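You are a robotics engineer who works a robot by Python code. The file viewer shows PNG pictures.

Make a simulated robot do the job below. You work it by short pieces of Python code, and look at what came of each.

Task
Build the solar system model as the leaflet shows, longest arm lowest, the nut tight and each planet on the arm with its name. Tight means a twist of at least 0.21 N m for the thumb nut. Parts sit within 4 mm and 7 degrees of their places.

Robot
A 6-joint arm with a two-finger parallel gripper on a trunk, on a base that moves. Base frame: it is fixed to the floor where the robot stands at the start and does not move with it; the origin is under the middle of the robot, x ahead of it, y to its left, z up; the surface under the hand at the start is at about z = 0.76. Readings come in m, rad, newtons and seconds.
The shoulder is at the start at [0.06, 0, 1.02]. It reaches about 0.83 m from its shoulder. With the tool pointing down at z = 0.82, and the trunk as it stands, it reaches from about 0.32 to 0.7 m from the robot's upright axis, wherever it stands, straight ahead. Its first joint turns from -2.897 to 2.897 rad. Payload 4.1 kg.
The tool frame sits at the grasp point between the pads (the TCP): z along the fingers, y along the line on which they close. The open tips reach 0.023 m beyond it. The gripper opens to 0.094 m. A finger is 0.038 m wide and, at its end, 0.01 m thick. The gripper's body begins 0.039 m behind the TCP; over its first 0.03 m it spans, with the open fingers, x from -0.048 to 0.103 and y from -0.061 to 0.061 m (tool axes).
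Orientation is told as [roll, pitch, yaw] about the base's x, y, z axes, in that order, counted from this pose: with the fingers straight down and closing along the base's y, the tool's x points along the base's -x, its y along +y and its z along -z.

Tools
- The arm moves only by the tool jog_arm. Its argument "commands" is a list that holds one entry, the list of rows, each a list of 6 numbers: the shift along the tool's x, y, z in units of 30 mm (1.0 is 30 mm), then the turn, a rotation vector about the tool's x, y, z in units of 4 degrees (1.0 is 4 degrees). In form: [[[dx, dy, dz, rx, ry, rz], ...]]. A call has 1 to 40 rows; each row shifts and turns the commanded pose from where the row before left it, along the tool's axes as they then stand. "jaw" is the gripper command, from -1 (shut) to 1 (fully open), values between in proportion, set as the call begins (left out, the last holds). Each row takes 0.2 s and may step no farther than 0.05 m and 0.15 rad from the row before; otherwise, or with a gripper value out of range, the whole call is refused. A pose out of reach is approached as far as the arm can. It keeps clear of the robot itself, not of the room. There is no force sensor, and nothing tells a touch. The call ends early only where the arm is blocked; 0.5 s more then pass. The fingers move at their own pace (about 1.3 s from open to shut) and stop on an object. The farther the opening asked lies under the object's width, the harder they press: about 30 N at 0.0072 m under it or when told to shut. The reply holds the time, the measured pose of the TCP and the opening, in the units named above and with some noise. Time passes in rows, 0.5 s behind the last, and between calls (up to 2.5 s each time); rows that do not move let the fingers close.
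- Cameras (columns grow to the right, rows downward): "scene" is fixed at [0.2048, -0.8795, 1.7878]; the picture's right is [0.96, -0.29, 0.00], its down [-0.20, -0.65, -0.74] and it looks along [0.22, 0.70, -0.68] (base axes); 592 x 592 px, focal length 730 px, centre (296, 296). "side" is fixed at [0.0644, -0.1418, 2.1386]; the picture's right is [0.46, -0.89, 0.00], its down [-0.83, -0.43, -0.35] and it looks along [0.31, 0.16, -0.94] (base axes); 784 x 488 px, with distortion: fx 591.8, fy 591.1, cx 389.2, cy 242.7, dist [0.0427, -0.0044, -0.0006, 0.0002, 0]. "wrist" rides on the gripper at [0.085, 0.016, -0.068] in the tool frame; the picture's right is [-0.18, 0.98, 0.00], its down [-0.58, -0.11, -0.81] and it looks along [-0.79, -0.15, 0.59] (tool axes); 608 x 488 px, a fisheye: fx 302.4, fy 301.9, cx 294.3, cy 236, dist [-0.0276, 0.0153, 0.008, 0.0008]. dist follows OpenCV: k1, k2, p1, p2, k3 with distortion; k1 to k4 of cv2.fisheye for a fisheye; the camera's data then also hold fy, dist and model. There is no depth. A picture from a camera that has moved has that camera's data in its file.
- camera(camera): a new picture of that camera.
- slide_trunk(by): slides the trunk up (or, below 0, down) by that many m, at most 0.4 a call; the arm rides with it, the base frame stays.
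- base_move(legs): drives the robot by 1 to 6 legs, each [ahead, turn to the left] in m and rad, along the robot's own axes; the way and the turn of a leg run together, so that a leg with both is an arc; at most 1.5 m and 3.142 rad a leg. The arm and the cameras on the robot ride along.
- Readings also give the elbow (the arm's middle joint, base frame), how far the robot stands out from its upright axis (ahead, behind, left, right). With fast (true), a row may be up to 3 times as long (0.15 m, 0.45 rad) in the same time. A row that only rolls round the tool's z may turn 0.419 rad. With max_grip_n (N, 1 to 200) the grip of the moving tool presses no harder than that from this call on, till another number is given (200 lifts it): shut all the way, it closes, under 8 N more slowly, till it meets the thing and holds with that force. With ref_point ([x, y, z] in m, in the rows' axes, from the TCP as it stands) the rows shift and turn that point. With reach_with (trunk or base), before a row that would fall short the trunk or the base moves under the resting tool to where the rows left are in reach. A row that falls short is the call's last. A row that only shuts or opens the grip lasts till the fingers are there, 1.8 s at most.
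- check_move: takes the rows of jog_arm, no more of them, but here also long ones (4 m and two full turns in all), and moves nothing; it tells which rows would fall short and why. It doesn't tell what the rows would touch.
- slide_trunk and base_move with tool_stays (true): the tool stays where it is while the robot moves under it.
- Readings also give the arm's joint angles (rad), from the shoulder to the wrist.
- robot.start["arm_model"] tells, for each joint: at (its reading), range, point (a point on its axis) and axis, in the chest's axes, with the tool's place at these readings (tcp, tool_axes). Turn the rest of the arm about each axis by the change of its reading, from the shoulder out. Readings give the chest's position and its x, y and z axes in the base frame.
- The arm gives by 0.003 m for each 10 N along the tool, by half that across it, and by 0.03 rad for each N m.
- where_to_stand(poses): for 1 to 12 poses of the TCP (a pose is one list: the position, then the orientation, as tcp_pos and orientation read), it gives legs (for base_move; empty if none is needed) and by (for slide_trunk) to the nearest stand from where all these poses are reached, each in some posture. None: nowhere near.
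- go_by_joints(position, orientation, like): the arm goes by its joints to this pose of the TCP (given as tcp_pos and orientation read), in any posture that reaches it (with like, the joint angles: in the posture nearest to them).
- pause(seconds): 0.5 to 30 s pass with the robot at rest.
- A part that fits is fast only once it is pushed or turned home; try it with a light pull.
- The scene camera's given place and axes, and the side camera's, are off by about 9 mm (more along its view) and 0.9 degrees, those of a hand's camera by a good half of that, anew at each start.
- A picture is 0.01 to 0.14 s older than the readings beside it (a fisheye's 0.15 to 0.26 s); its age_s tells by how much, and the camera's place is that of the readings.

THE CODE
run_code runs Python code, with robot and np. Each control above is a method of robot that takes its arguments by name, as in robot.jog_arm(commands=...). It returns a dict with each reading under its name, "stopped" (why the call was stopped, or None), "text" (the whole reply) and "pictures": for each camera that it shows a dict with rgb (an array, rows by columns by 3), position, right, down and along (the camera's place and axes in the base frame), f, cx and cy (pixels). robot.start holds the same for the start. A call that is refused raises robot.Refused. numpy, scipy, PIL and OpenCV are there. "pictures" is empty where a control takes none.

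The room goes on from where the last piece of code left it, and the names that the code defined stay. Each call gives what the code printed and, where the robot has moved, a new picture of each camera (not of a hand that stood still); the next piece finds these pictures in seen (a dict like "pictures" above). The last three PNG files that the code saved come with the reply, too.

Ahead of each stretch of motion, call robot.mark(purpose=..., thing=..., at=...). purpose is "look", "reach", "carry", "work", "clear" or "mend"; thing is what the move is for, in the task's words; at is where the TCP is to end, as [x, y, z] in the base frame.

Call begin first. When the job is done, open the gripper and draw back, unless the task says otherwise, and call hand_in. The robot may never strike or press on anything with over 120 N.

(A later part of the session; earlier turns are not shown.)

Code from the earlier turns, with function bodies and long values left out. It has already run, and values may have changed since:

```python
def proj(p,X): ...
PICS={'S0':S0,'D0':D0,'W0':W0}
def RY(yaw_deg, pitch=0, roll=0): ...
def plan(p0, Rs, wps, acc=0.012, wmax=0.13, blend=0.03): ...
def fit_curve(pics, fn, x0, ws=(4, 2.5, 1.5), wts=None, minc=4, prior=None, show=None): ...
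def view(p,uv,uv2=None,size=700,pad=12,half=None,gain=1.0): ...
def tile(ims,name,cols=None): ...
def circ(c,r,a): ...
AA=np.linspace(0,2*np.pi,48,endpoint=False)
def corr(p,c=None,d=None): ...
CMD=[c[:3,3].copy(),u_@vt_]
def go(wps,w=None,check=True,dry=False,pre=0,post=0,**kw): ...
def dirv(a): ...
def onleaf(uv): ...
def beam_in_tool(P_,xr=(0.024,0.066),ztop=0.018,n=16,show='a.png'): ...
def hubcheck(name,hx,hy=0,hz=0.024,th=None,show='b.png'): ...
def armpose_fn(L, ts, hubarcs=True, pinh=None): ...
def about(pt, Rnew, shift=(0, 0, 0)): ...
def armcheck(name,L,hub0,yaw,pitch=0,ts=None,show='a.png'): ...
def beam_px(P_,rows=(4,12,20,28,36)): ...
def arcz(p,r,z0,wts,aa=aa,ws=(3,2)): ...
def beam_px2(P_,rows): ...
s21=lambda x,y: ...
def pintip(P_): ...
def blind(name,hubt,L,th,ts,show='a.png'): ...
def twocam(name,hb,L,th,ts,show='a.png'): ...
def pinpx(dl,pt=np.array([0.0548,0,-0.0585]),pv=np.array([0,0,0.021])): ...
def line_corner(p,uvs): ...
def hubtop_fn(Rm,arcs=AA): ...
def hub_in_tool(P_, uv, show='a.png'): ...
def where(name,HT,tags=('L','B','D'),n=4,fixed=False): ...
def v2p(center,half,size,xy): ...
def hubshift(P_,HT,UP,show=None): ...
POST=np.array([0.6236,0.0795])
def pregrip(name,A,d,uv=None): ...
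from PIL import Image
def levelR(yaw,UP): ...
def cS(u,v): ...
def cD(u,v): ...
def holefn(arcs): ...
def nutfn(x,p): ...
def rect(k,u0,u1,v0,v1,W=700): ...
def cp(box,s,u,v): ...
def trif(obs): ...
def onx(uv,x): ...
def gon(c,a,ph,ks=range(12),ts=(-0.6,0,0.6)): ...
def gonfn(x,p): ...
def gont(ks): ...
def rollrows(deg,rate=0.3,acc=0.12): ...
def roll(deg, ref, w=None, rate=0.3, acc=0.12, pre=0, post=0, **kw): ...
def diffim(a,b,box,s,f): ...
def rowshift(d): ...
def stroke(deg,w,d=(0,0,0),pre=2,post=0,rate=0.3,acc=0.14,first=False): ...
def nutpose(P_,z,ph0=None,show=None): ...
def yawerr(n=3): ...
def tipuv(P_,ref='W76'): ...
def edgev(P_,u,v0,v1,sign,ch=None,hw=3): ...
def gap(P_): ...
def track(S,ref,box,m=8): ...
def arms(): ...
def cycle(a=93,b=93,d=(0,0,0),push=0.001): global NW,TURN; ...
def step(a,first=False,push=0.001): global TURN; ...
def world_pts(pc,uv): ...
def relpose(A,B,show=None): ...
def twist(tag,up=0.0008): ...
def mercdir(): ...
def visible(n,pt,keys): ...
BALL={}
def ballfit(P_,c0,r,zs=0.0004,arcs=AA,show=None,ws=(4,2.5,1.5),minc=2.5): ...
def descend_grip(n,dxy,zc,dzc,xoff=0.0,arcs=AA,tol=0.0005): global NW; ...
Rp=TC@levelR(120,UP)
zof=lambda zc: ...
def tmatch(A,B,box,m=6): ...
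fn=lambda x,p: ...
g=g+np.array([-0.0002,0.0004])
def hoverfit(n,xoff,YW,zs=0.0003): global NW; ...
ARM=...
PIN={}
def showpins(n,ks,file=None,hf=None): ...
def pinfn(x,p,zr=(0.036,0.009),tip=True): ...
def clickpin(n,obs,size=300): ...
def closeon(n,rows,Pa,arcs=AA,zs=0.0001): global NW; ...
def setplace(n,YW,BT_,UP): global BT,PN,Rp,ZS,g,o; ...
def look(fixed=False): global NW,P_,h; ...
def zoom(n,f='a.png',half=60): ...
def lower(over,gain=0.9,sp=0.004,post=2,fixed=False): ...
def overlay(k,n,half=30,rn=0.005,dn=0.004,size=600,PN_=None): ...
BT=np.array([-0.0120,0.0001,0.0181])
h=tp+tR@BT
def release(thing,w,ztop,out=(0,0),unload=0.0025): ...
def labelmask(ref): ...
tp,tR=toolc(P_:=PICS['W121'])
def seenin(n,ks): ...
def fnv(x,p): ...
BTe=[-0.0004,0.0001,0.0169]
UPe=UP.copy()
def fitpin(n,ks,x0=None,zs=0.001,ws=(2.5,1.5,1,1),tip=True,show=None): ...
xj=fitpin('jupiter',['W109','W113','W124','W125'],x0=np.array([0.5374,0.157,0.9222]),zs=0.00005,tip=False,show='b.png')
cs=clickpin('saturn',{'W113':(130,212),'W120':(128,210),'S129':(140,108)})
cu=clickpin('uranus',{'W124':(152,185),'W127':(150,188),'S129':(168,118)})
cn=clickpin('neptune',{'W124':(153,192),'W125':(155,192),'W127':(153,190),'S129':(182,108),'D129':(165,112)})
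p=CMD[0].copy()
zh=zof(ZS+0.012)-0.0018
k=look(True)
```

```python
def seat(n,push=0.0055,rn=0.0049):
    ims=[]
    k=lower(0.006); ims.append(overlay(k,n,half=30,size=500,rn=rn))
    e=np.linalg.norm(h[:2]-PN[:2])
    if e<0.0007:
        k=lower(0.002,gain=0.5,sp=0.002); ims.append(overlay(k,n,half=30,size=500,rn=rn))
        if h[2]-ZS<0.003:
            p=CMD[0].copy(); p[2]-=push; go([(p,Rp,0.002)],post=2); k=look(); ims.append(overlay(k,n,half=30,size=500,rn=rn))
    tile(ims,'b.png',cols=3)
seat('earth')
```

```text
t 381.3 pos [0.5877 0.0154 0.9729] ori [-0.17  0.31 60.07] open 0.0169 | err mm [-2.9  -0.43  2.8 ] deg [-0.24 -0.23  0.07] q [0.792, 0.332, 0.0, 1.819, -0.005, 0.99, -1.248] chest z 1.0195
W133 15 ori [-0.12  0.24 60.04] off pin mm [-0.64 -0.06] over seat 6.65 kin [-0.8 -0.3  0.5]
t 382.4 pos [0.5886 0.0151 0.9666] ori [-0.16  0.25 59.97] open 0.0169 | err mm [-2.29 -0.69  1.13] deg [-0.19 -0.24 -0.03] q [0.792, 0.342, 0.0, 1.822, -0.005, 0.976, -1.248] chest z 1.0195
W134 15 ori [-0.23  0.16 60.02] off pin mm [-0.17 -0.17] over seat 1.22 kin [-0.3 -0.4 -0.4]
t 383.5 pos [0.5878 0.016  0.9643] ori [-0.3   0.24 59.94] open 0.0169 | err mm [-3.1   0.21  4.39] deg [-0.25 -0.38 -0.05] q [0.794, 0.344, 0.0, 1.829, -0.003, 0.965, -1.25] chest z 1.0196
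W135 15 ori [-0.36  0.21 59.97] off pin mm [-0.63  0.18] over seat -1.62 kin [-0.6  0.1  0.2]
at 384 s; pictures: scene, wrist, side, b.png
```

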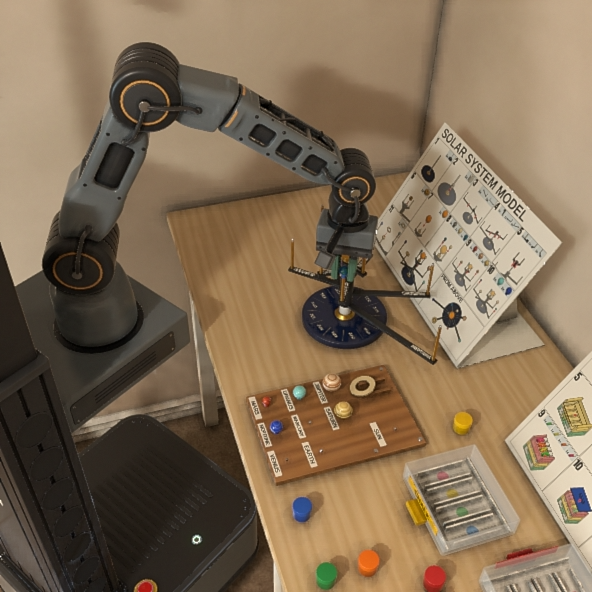

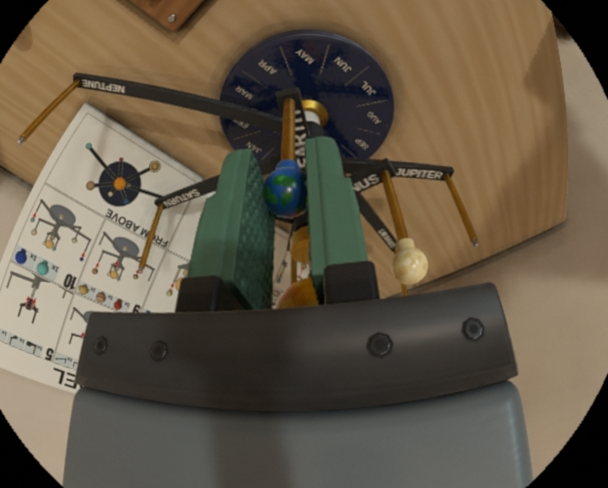

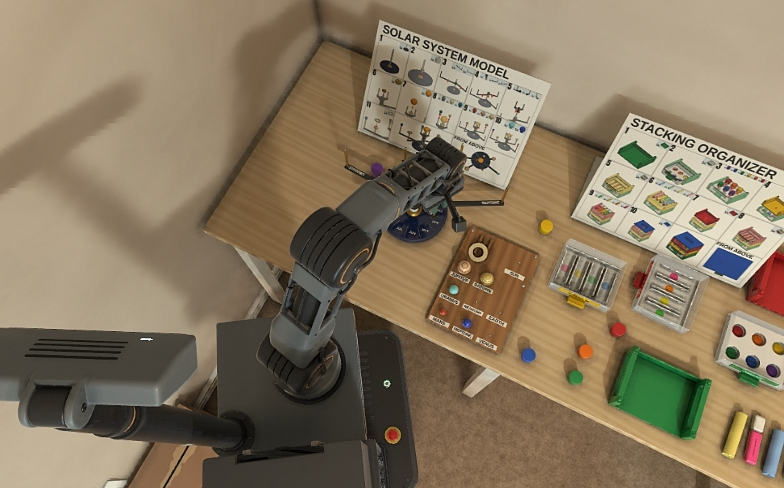

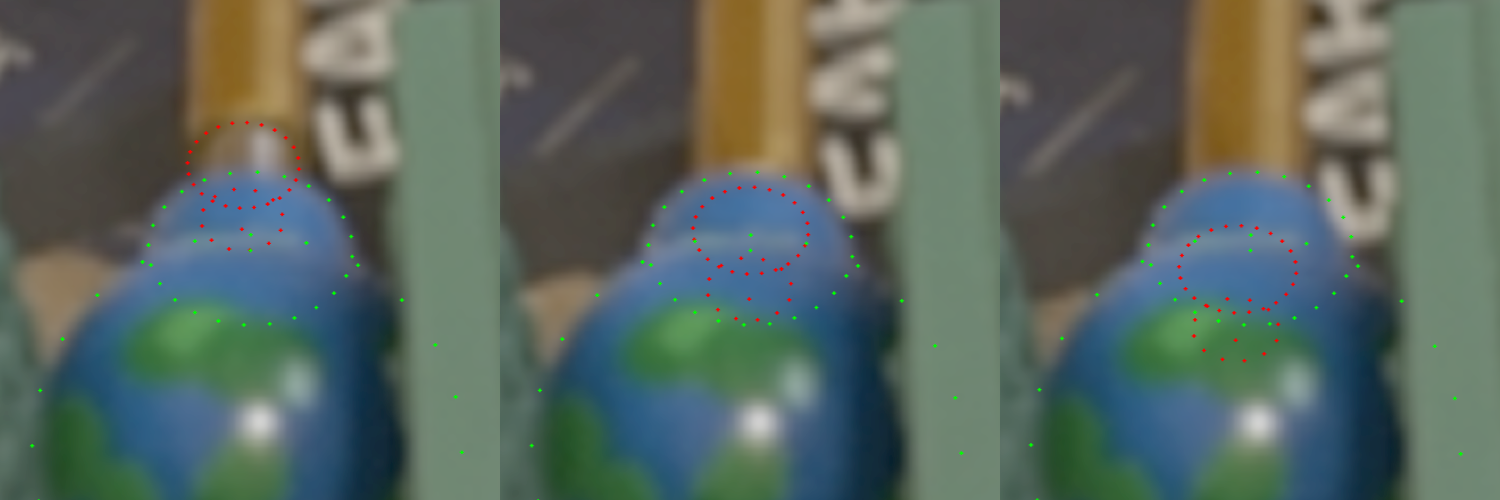

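```python
release('Earth',0.028,0.992,out=(-0.002,-0.002))
b=BALL['mars']; YW=45
robot.mark(purpose='reach',thing='Mars',at=[float(b[0]),float(b[1]),float(b[2]+0.0175)])
r=go([(np.array([0.50,-0.05,0.985]),RY(52),0.04,0.05),(np.array([b[0]+0.004,b[1]+0.002,0.88]),RY(YW),0.04,0.03),(np.array([b[0],b[1],0.831]),RY(YW),0.02)],post=2)
dxy=hoverfit('mars',0.0,YW)
```

```text
t 385.7 pos [0.5873 0.0139 0.9934] ori [-0.31  0.3  59.86] open 0.0282 | err mm [-1.64  0.06  1.44] deg [-0.3  -0.35 -0.14] q [0.799, 0.295, 0.0, 1.798, -0.003, 1.044, -1.255] chest z 1.0195
t 388.6 pos [ 0.4147 -0.0998  0.8331] ori [-0.42 -0.05 45.24] open 0.0282 | err mm [-1.  -1.   2.1] deg [-0.26 -0.34  0.24] q [1.267, 0.374, 0.0, 2.325, 0.005, 0.436, -1.475] chest z 1.0195
W136 17 [ 0.4162 -0.0979  0.7826  0.0076] (0.22, 44) vs [0.47 0.9  0.02 0.56] move [1.61 0.74] z err 0.94
at 389 s; pictures: scene, wrist, side, b.png
```

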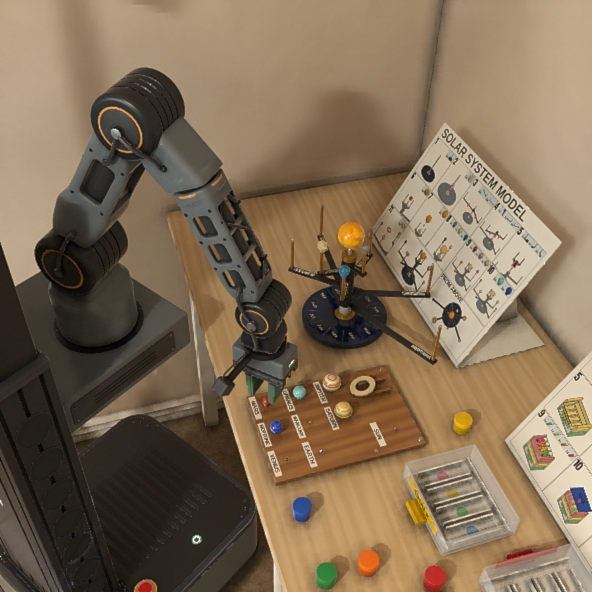

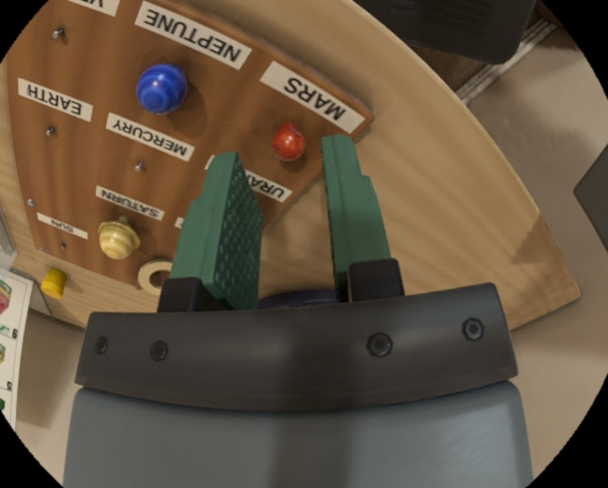

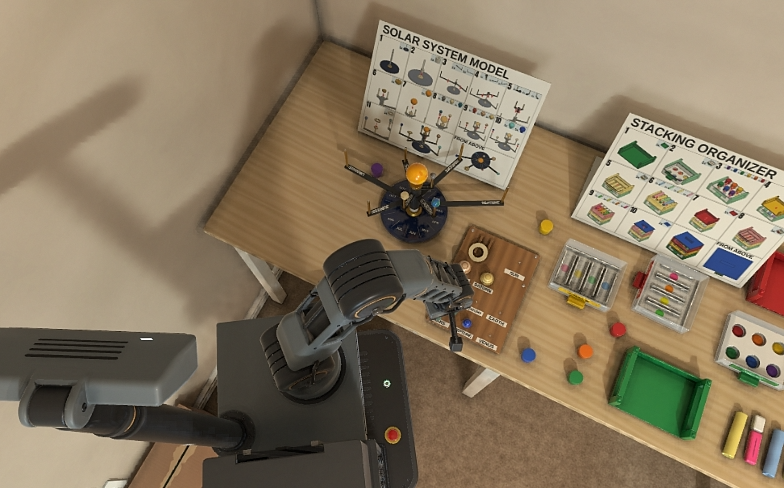

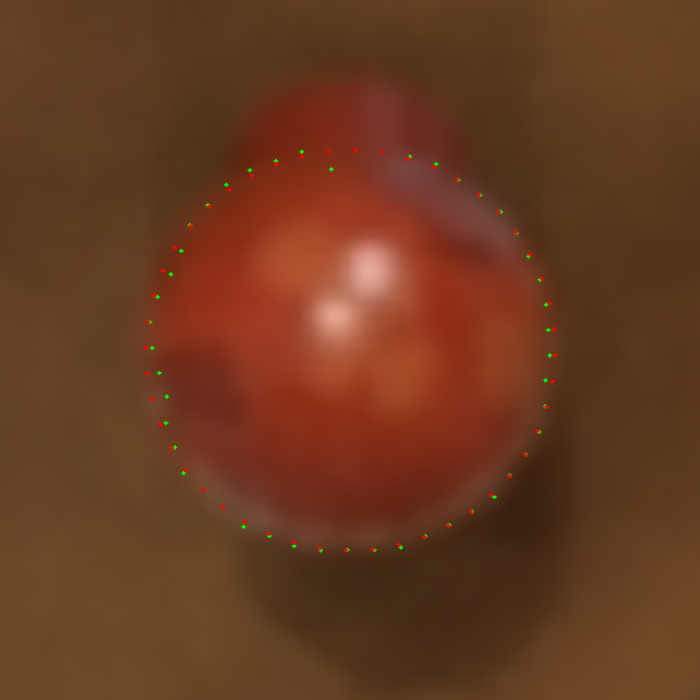

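```python
BALL['mars']=np.array([0.4159,-0.0983,0.7832,0.0075])
rows,Pa,xa=descend_grip('mars',dxy,BALL['mars'][2]+0.0175,0.002)
Pb,c0,x,UP=closeon('mars',rows,Pa,arcs=np.radians(np.arange(125,320,7.5))); print(UP)
```

```text
t 389.9 pos [ 0.416  -0.1004  0.8008] ori [-0.44 -0.15 45.27] open 0.0282 | err mm [-1.35 -2.34  2.14] deg [-0.2  -0.41  0.27] q [1.265, 0.476, 0.0, 2.309, 0.007, 0.347, -1.473] chest z 1.0195
W137 15 expected [-0.74  1.32 17.18] seen [-0.54  1.43 17.22] (0.23, 47)
t 391.6 pos [ 0.4148 -0.098   0.7997] ori [-0.33 -0.08 45.26] open 0.0129 | err mm [-1.47 -0.93  1.01] deg [-0.18 -0.29  0.26] q [1.264, 0.476, 0.0, 2.313, 0.007, 0.346, -1.471] chest z 1.0195
W138 15 expected [-0.16 -0.17 17.14] seen [-0.16  0.24 17.13] (0.2, 23)
[-0.0004 -0.0071 -1.    ]
at 392 s; pictures: scene, wrist, side, b.png, a.png
```

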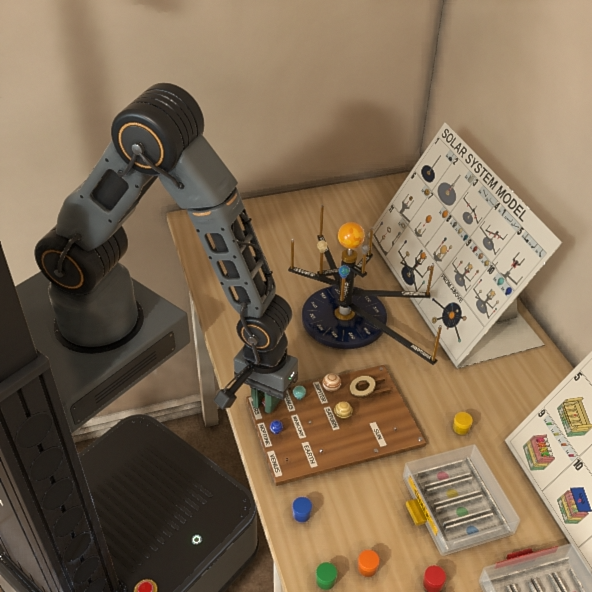

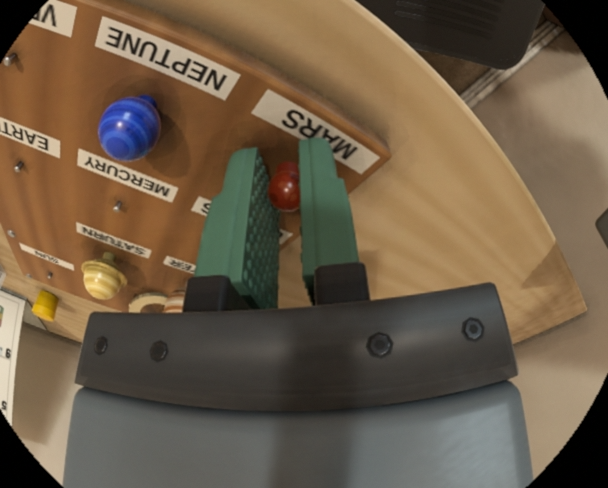

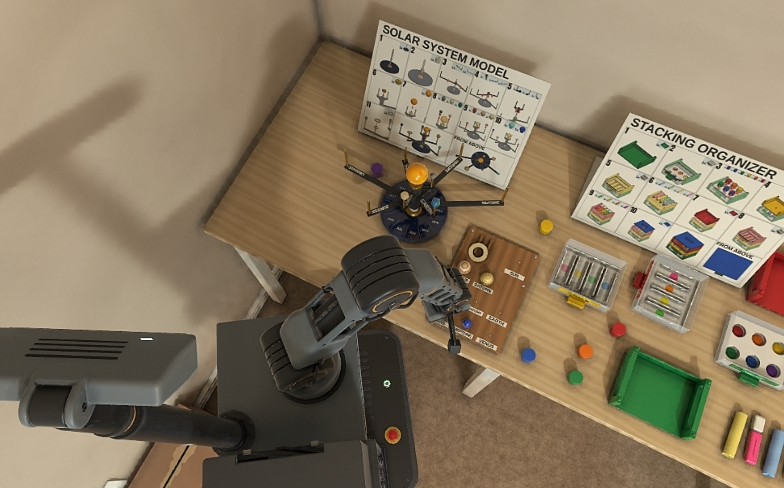

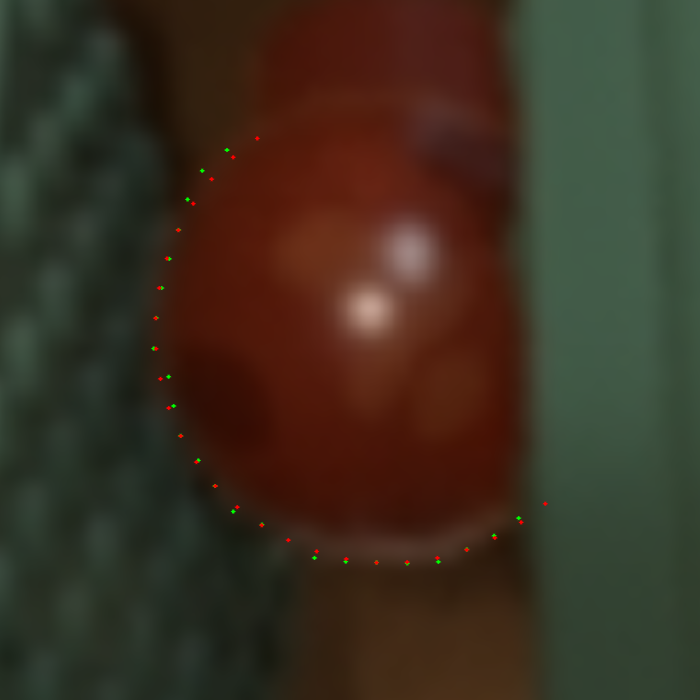

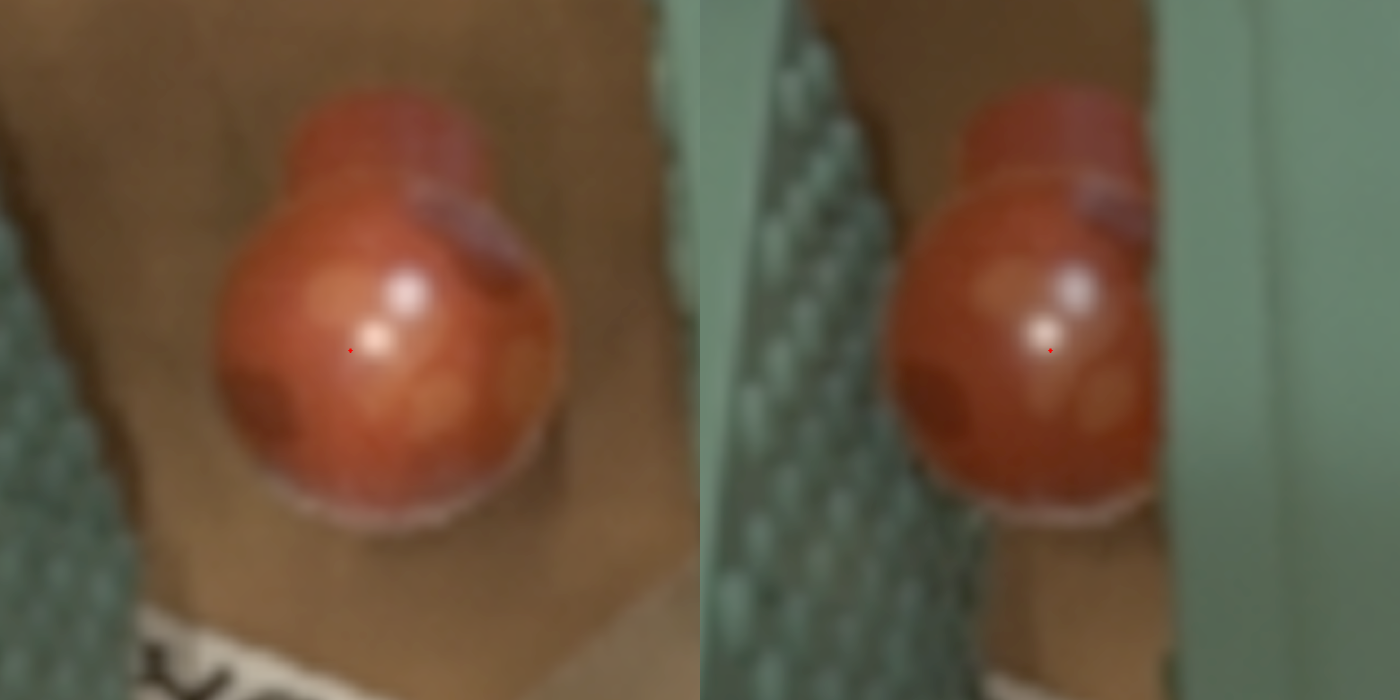

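```python
PLACED={'mercury','venus','earth'}
def obstacles(skip=()):
    O=[('sun',np.array([POST[0],POST[1],0.971]),0.024)]
    for z in np.arange(0.80,0.95,0.01): O.append(('post',np.array([POST[0],POST[1],z]),0.014))
    for n,P in PIN.items():
        if n in skip: continue
        if n in PLACED: O.append((n,P+[0,0,BALL[n][3]-0.001],BALL[n][3] if n!='saturn' else 0.017))
        for dz in np.arange(0.003,ARM[n][3],0.005): O.append((n+' pin',P-[0,0,dz],0.003))
        za=P[2]-ARM[n][3]
        for t in np.arange(0.02,ARM[n][0]+0.004,0.008): O.append((n+' arm',np.append(POST+(P[:2]-POST)*t/ARM[n][0],za),0.007))
    for n,b in BALL.items():
        if n not in PLACED and n not in skip and n!='sun': O.append((n+' on board',b[:3],b[3] if n!='saturn' else 0.017))
    return O
def boxes(w,held=0):
    B=[('finger',[-0.0185,w/2,-0.039],[0.0185,w/2+0.0143,0.023]),('finger',[-0.0185,-w/2-0.0143,-0.039],[0.0185,-w/2,0.023]),('body',[-0.026,-0.061,-0.12],[0.026,0.061,-0.039]),('box',[-0.048,-0.05,-0.12],[0.0,0.05,-0.045]),('cam',[0.08,-0.005,-0.10],[0.118,0.037,-0.06])]
    if held: B.append(('held',[-held,-held,0.017-held],[held,held,0.017+held+0.004]))
    return B
def clearance(wps,w,held=0,skip=(),**pk):
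    rows,PP,RM=plan(CMD[0],CMD[1],wps,**pk); O=obstacles(skip); C=np.array([o_[1] for o_ in O]); Rr=np.array([o_[2] for o_ in O]); best={}
    for i in range(len(PP)-1):
        for t in (0,0.33,0.66,1):
            p=PP[i]*(1-t)+PP[i+1]*t; q=(C-p)@RM[i if t<0.5 else i+1]
            for nm,lo,hi in boxes(w,held):
                d=np.linalg.norm(np.maximum(np.maximum(np.array(lo)-q,q-np.array(hi)),0),axis=1)-Rr; j=d.argmin(); key=(nm,O[j][0])
                if d[j]<best.get(key,(1,))[0]: best[key]=(round(float(d[j]),4),i)
    print(len(rows),'rows; nearest:',sorted([(v,k) for k,v in best.items()])[:6])
setplace('mars',0,[-0.0002,0.0001,0.0171],UP)
p=CMD[0].copy(); zh=zof(ZS+0.012)-0.002
wps=[(p+[0,0,0.014],None,0.008,0.004),(p+[0.008,0.015,0.085],None,0.035,0.03),(np.array([0.53,0.05,1.042]),RY(18),0.04,0.05),(np.array([0.688,0.14,1.042]),Rp,0.04,0.04),(np.array([g[0]+0.001,g[1],zh]),Rp,0.02)]
clearance(wps,0.013,0.0075,skip=('mars',)); go(wps,dry=True)
```

```text
20 rows; nearest: [((0.0199, 12), ('held', 'sun')), ((0.0204, 1), ('finger', 'uranus on board')), ((0.024, 13), ('finger', 'sun')), ((0.0298, 19), ('body', 'sun')), ((0.037, 2), ('held', 'uranus on board')), ((0.0422, 0), ('body', 'uranus on board'))]
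CHECK 20 every row is in reach
at 392 s; pictures: scene, wrist, side
```

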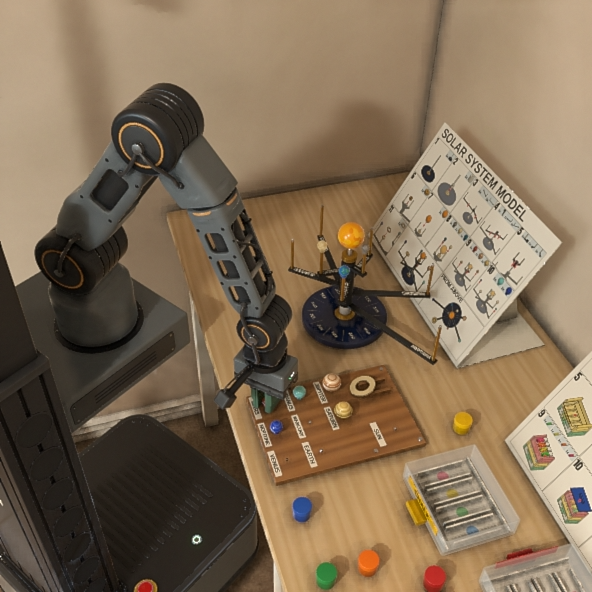

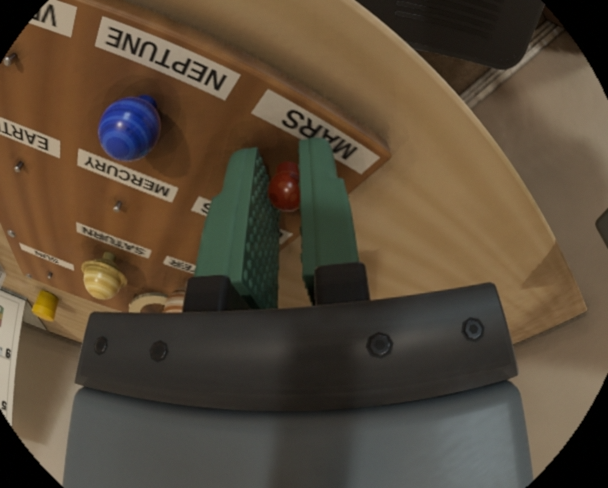

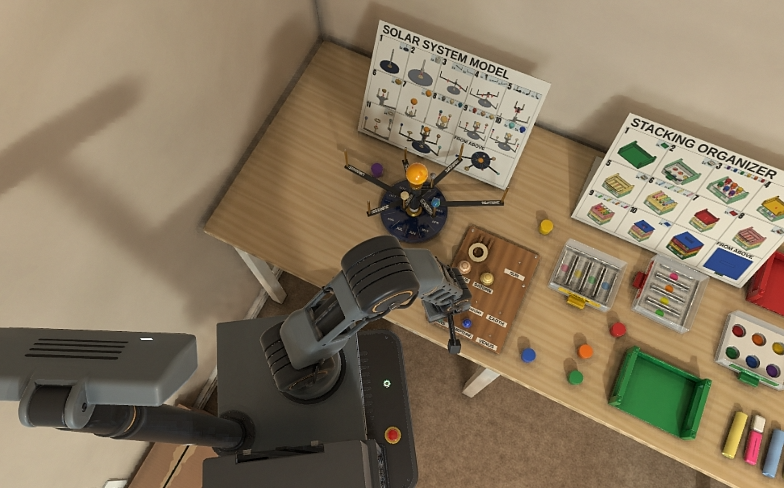

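```python
robot.mark(purpose='carry',thing='Mars',at=[float(g[0]),float(g[1]),float(zof(ZS))])
r=go(wps,post=2)
k=look(True); Image.fromarray(overlay(k,'mars',half=35,size=900,rn=0.0047)).save('b.png')
```

```text
t 396.1 pos [0.6906 0.139  0.9677] ori [-0.36  0.34  0.2 ] open 0.0130 | err mm [-1.7  -1.11  3.43] deg [-0.15  0.06  0.2 ] q [0.522, 0.621, 0.0, 1.382, -0.007, 1.141, 0.066] chest z 1.0195
W139 12 ori [-0.26  0.35  0.32] off pin mm [-0.86 -0.07] over seat 13.27 kin [ 0.1 -1.1  0.2]
at 396 s; pictures: scene, wrist, side, b.png
```

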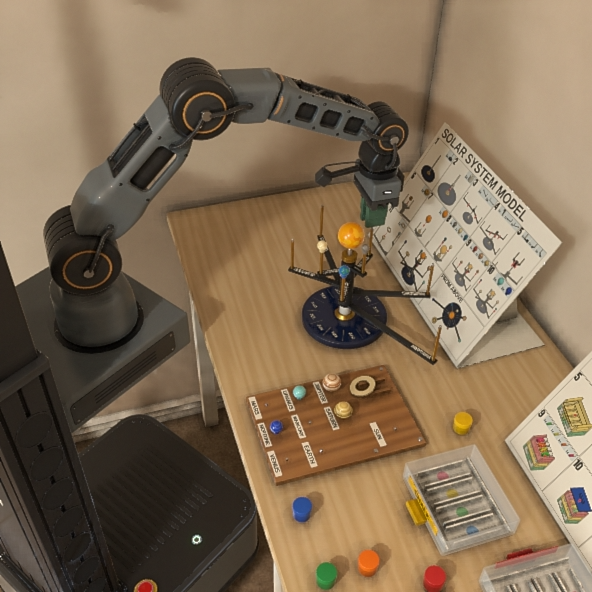

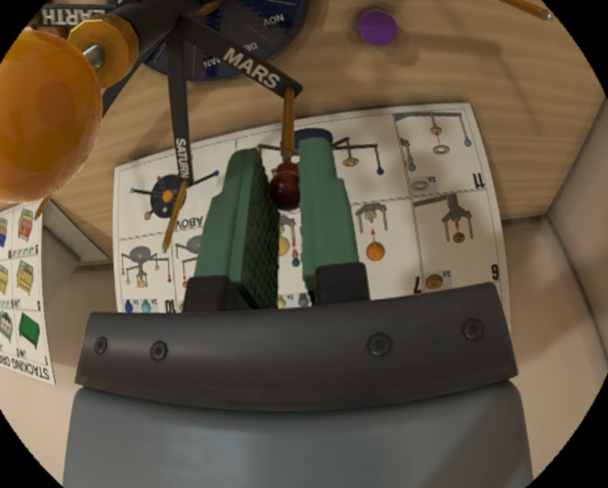

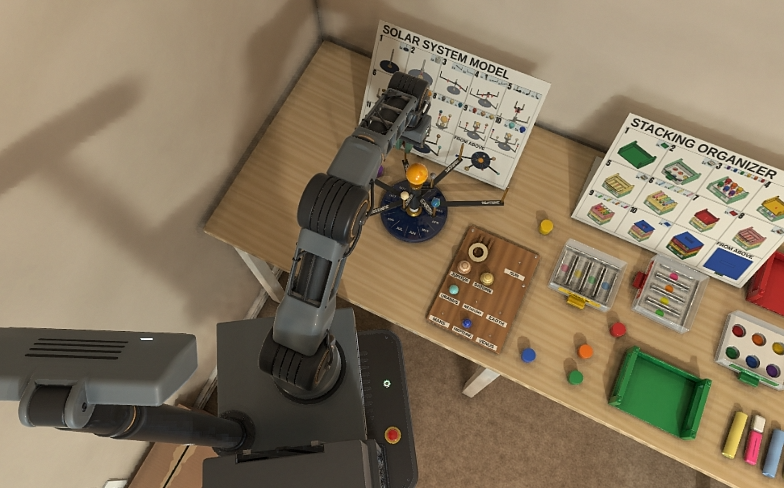

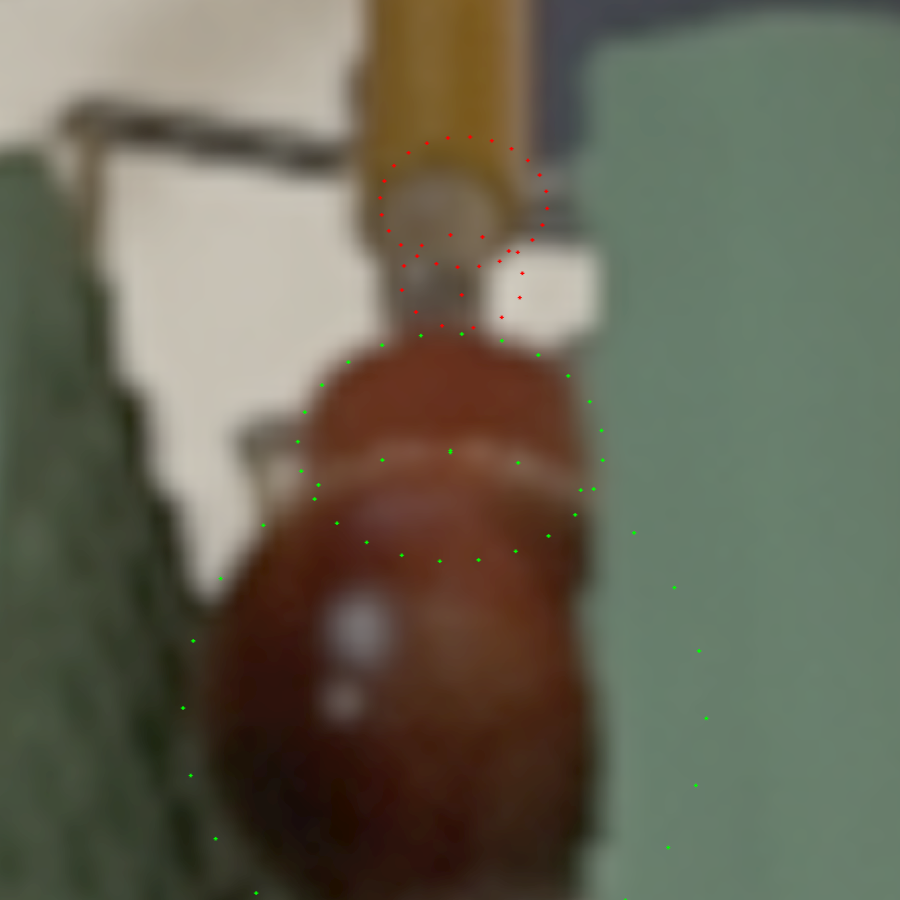

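```python
x=fitpin('mars',['W103','W106','W113','W139','W139'],zs=0.00005,tip=False,x0=PIN['mars']+[0,-0.0005,0.0003],show='a.png')
Image.fromarray(overlay('W139','mars',half=35,size=900,rn=0.0047,PN_=x)).save('b.png')
```

```text
mars [0.6911 0.1394 0.9305] (0.2, 68) d [-0.29 -0.74  0.3 ] L 0.0902 az 41.58
at 396 s; pictures: a.png, b.png
```

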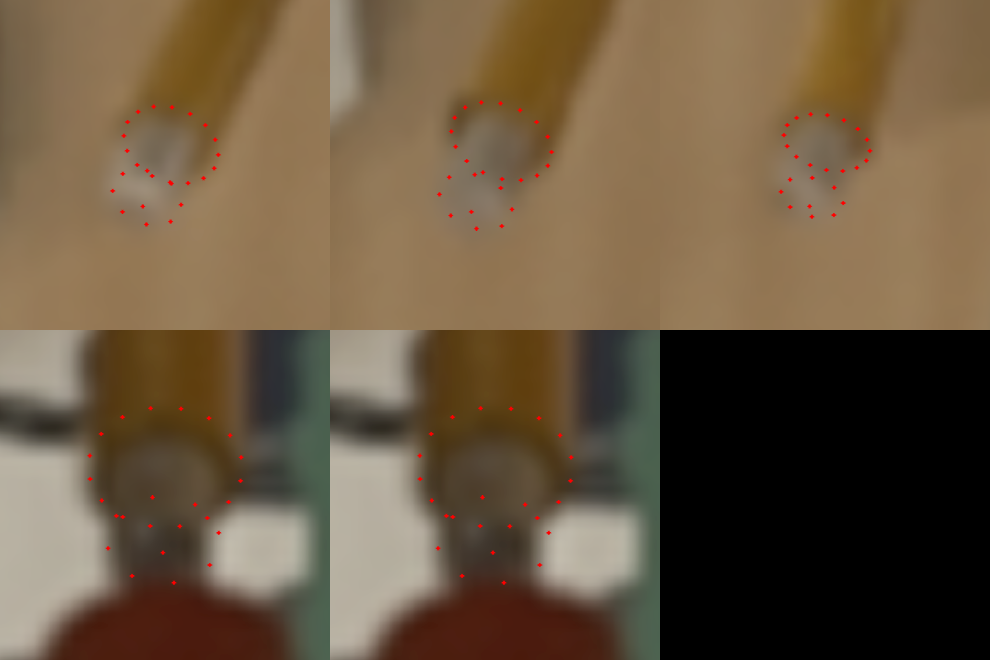

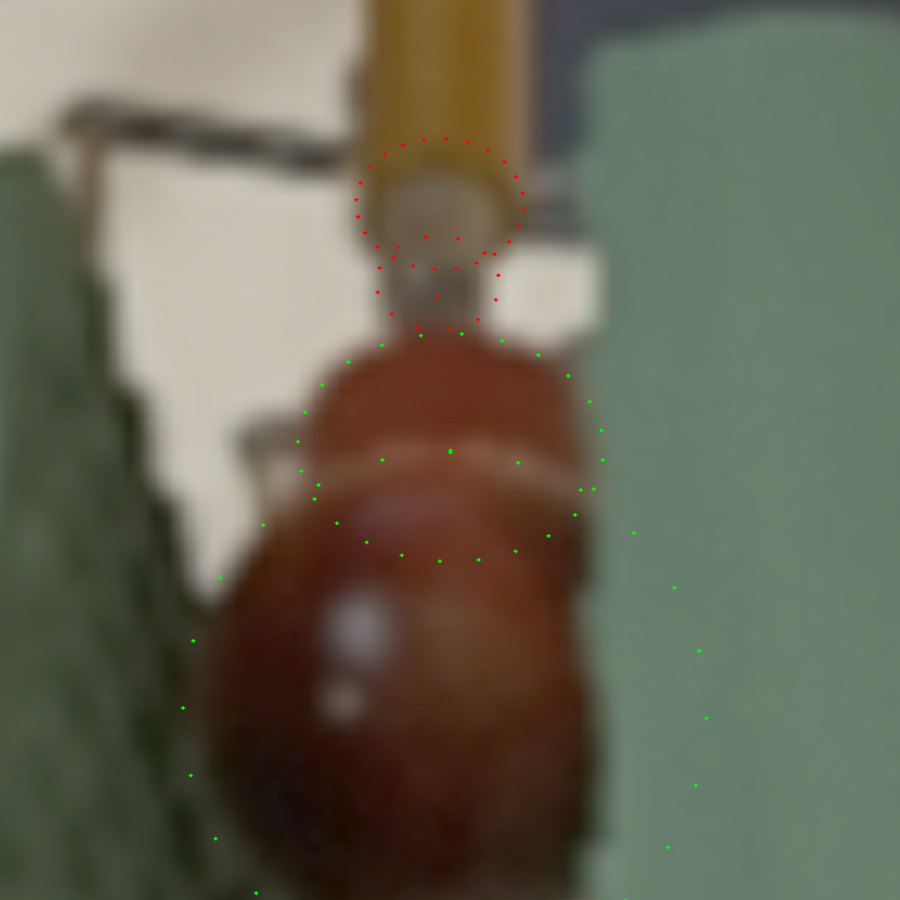

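```python
PIN['mars']=x; setplace('mars',0,BT,UP); seat('mars',push=0.005)
```

```text
t 397.2 pos [0.6902 0.1406 0.9594] ori [-0.36  0.29  0.23] open 0.0130 | err mm [-2.55  1.14  2.07] deg [-0.15  0.01  0.23] q [0.522, 0.632, 0.0, 1.391, -0.007, 1.124, 0.066] chest z 1.0195
W140 11 ori [-0.37  0.28  0.24] off pin mm [-0.48  0.83] over seat 4.79 kin [-0.3  0.4  0. ]
at 397 s; pictures: scene, wrist, side, b.png
```

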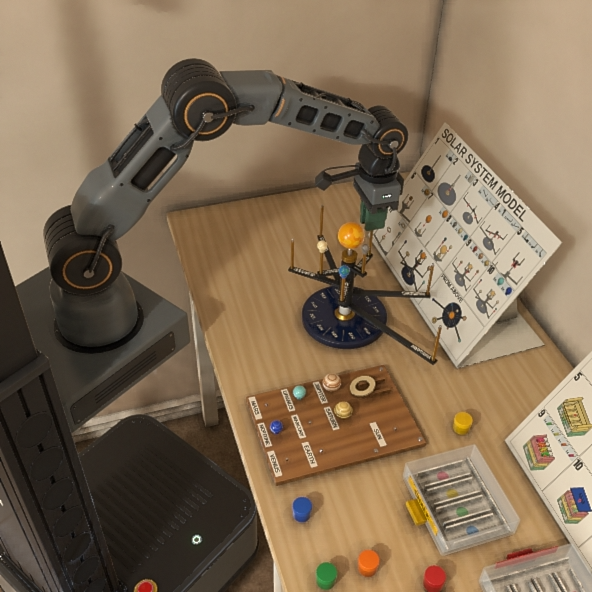

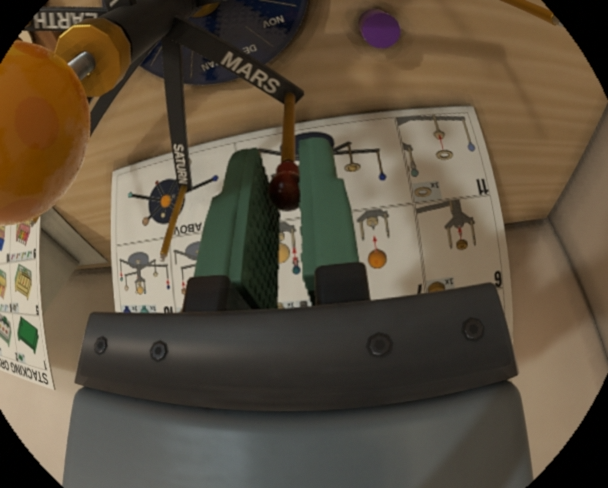

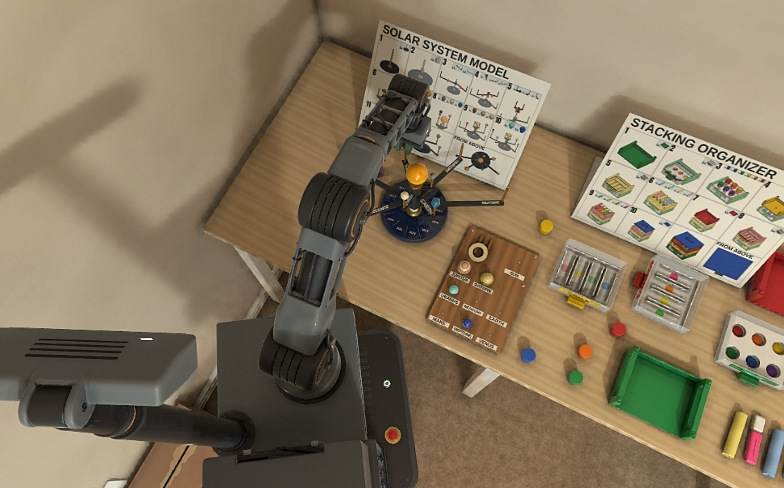

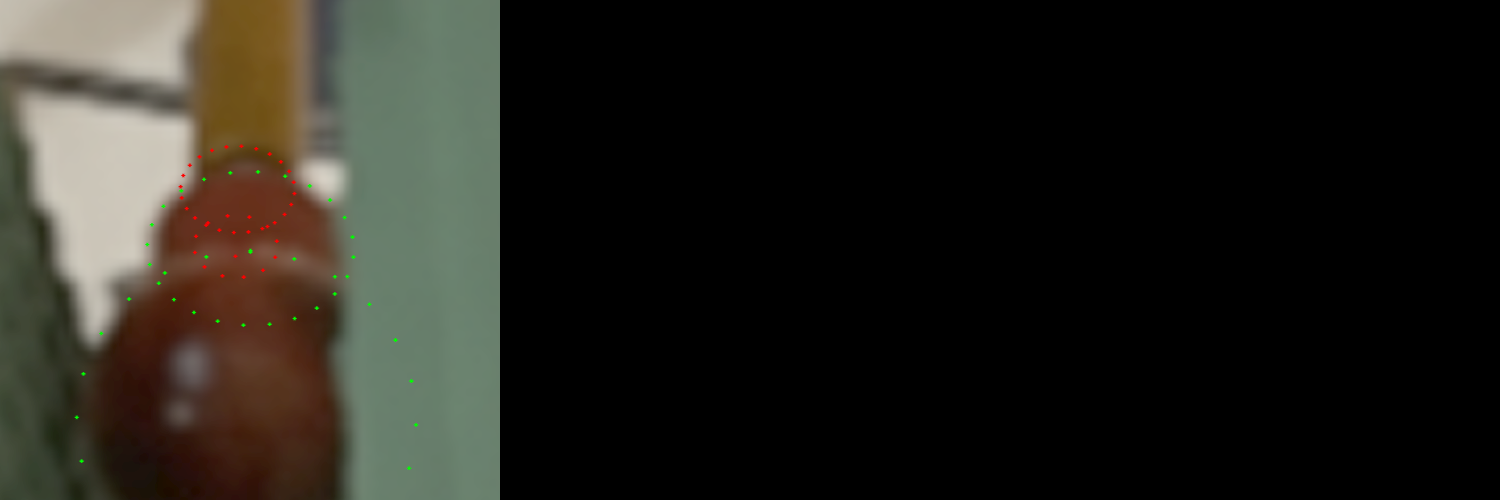

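```python
def lat(verbose=True,zr=(0.03,0.011)):
    global PN
    pc=corr(P_); d=PN-pc['position']; u=np.array([-d[1],d[0],0]); u/=np.linalg.norm(u); P0=PN.copy()
    x,q=fit_curve([P_],lambda x,p:pinfn(P0+x[0]*u,p,zr=zr,tip=False),[0.0],ws=(2.5,1.5,1.2),minc=2,prior=[.002])
    if q[1]>=8: PN=P0+x[0]*u
    print('   lateral refit mm',round(x[0]*1000,2),q,'off pin',np.round((h[:2]-PN[:2])*1000,2))
def seat2(n,push=0.005,rn=0.0047,first=True,tol=0.0007):
    ims=[]
    if first: k=lower(0.0065); lat(); ims.append(overlay(k,n,half=30,size=500,rn=rn))
    e=np.linalg.norm(h[:2]-PN[:2])
    if e<tol:
        k=lower(0.002,gain=0.5,sp=0.002); lat(); ims.append(overlay(k,n,half=30,size=500,rn=rn))
        if h[2]-ZS<0.003:
            p=CMD[0].copy(); p[2]-=push+min(0,(h[2]-ZS)-0.0015); go([(p,Rp,0.002)],post=2); k=look(); lat(); ims.append(overlay(k,n,half=30,size=500,rn=rn))
    if ims: tile(ims,'b.png',cols=3)
lat(); seat2('mars',first=False)
```

```text
lateral refit mm 0.39 (0.46, 13) off pin [-0.57  0.44]
at 397 s; pictures: none, as the robot has not moved
```

```python
PN=PN+np.array([0,0.00015,0]); seat2('mars',first=False,tol=0.0009)
```

```text
t 398.1 pos [0.6921 0.1392 0.9586] ori [-0.28  0.24  0.26] open 0.0130 | err mm [-0.97 -0.17  4.1 ] deg [-0.07 -0.03  0.26] q [0.524, 0.634, 0.0, 1.391, -0.007, 1.122, 0.065] chest z 1.0196
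W141 12 ori [-0.34  0.33  0.26] off pin mm [ 0.27 -0.74] over seat 4.26 kin [ 0.8 -0.  -0.2]
   lateral refit mm -0.07 (0.24, 12) off pin [ 0.28 -0.67]
at 398 s; pictures: scene, wrist, side, b.png
```

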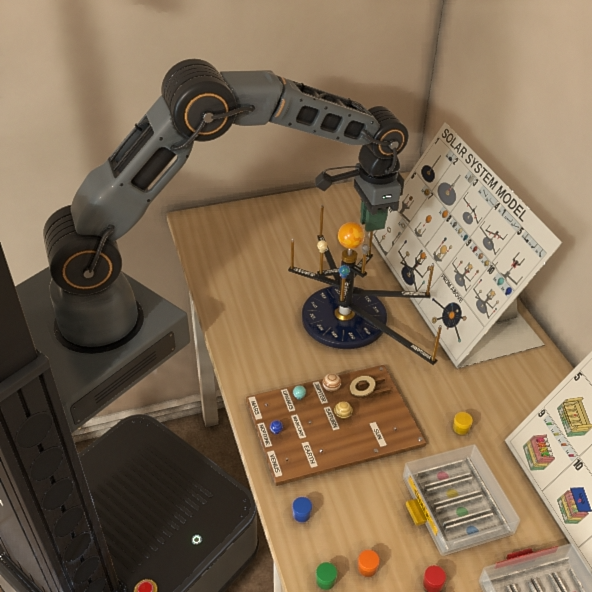

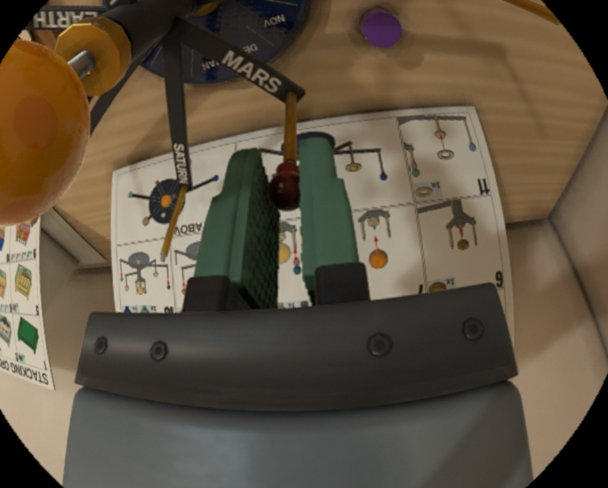

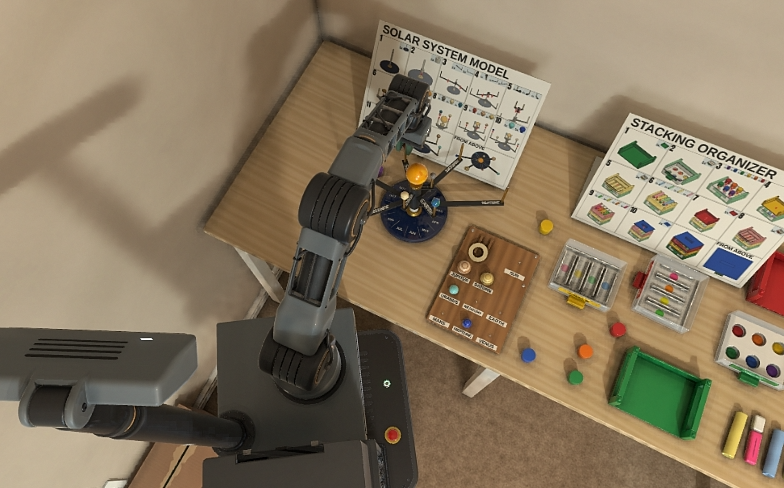

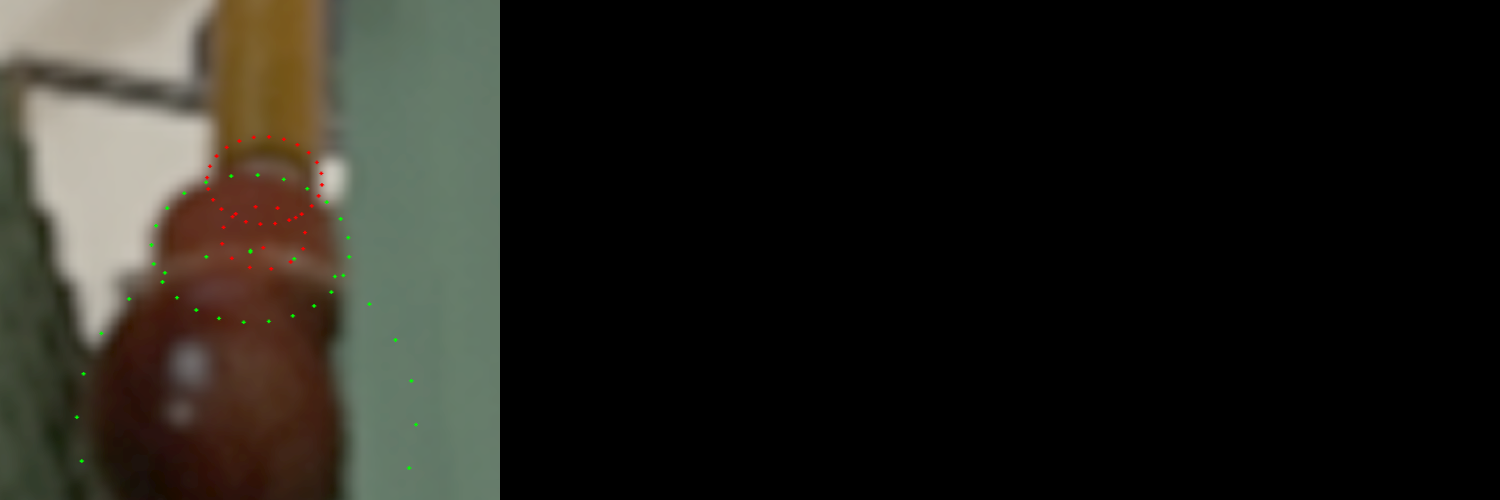

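```python
p=CMD[0].copy(); p+=np.array([-0.0003,0.0008,0.001]); go([(p,Rp,0.002)],post=2); k=look(); lat(); Image.fromarray(overlay(k,'mars',half=30,size=600,rn=0.0047)).save('b.png')
```

```text
t 398.8 pos [0.691  0.1413 0.9586] ori [-0.35  0.26  0.16] open 0.0130 | err mm [-1.71  1.19  3.1 ] deg [-0.14 -0.02  0.16] q [0.522, 0.632, 0.0, 1.393, -0.007, 1.122, 0.066] chest z 1.0195
W142 11 ori [-0.41  0.34  0.18] off pin mm [-0.51  0.89] over seat 4.18 kin [ 0.5  0.6 -0.1]
   lateral refit mm 0.41 (0.24, 11) off pin [-0.6   0.49]
at 399 s; pictures: scene, wrist, side, b.png
```

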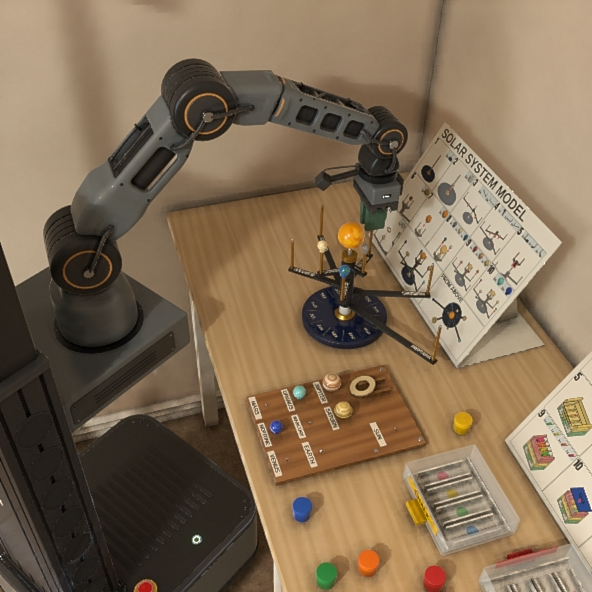

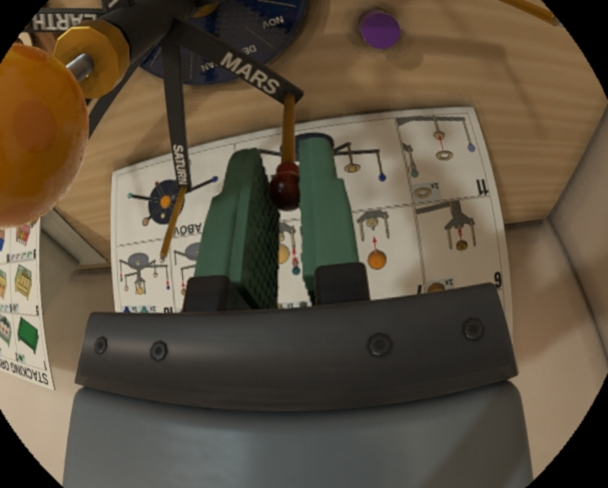

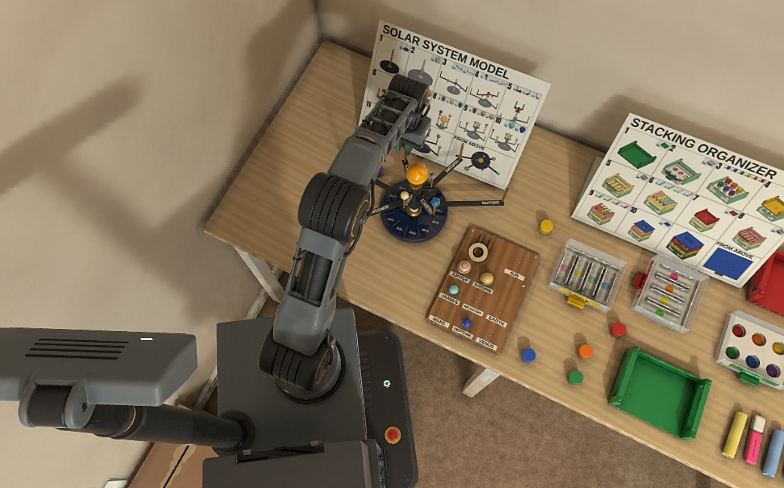

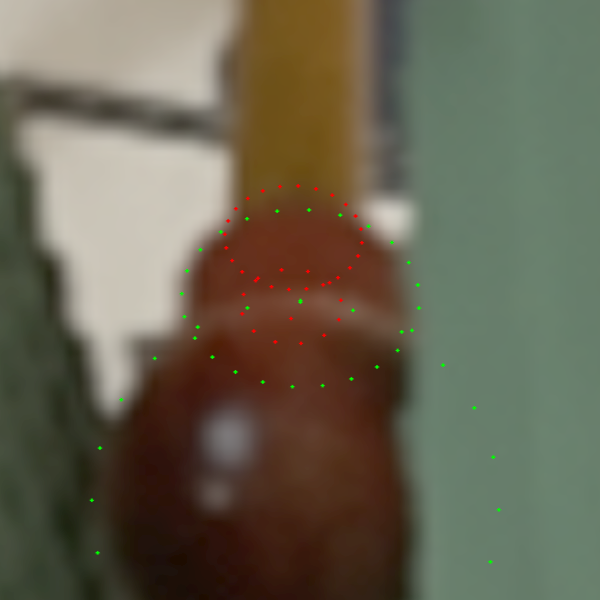

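```python
p=CMD[0].copy(); p+=np.array([0.0002,-0.0002,-0.0025]); go([(p,Rp,0.002)],post=2); k=look(); lat(); ims=[overlay(k,'mars',half=30,size=500,rn=0.0047)]
if h[2]-ZS<0.003:
    p=CMD[0].copy(); p[2]-=0.005+min(0,(h[2]-ZS)-0.0015); go([(p,Rp,0.002)],post=2); k=look(); lat(); ims.append(overlay(k,'mars',half=30,size=500,rn=0.0047))
tile(ims,'b.png',cols=2)
```

```text
t 399.7 pos [0.6919 0.1414 0.957 ] ori [-0.36  0.06  0.25] open 0.0130 | err mm [-1.06  1.5   3.99] deg [-0.15 -0.21  0.25] q [0.522, 0.635, 0.0, 1.389, -0.007, 1.119, 0.066] chest z 1.0196
W143 11 ori [-0.37  0.11  0.21] off pin mm [0.35 0.61] over seat 2.97 kin [ 0.5  0.6 -0.5]
   lateral refit mm 0.13 (0.37, 12) off pin [0.32 0.48]
t 400.8 pos [0.6907 0.1427 0.9532] ori [-0.22 -0.04  0.23] open 0.0130 | err mm [-2.25  2.75  5.2 ] deg [-0.01 -0.31  0.23] q [0.522, 0.639, 0.0, 1.4, -0.005, 1.103, 0.065] chest z 1.0196
W144 11 ori [-0.36 -0.03  0.22] off pin mm [0.32 1.06] over seat -1.65 kin [-0.7  1.2  0.3]
   lateral refit mm 1.2 (0.18, 12) off pin [ 0.06 -0.11]
at 401 s; pictures: scene, wrist, side, b.png
```

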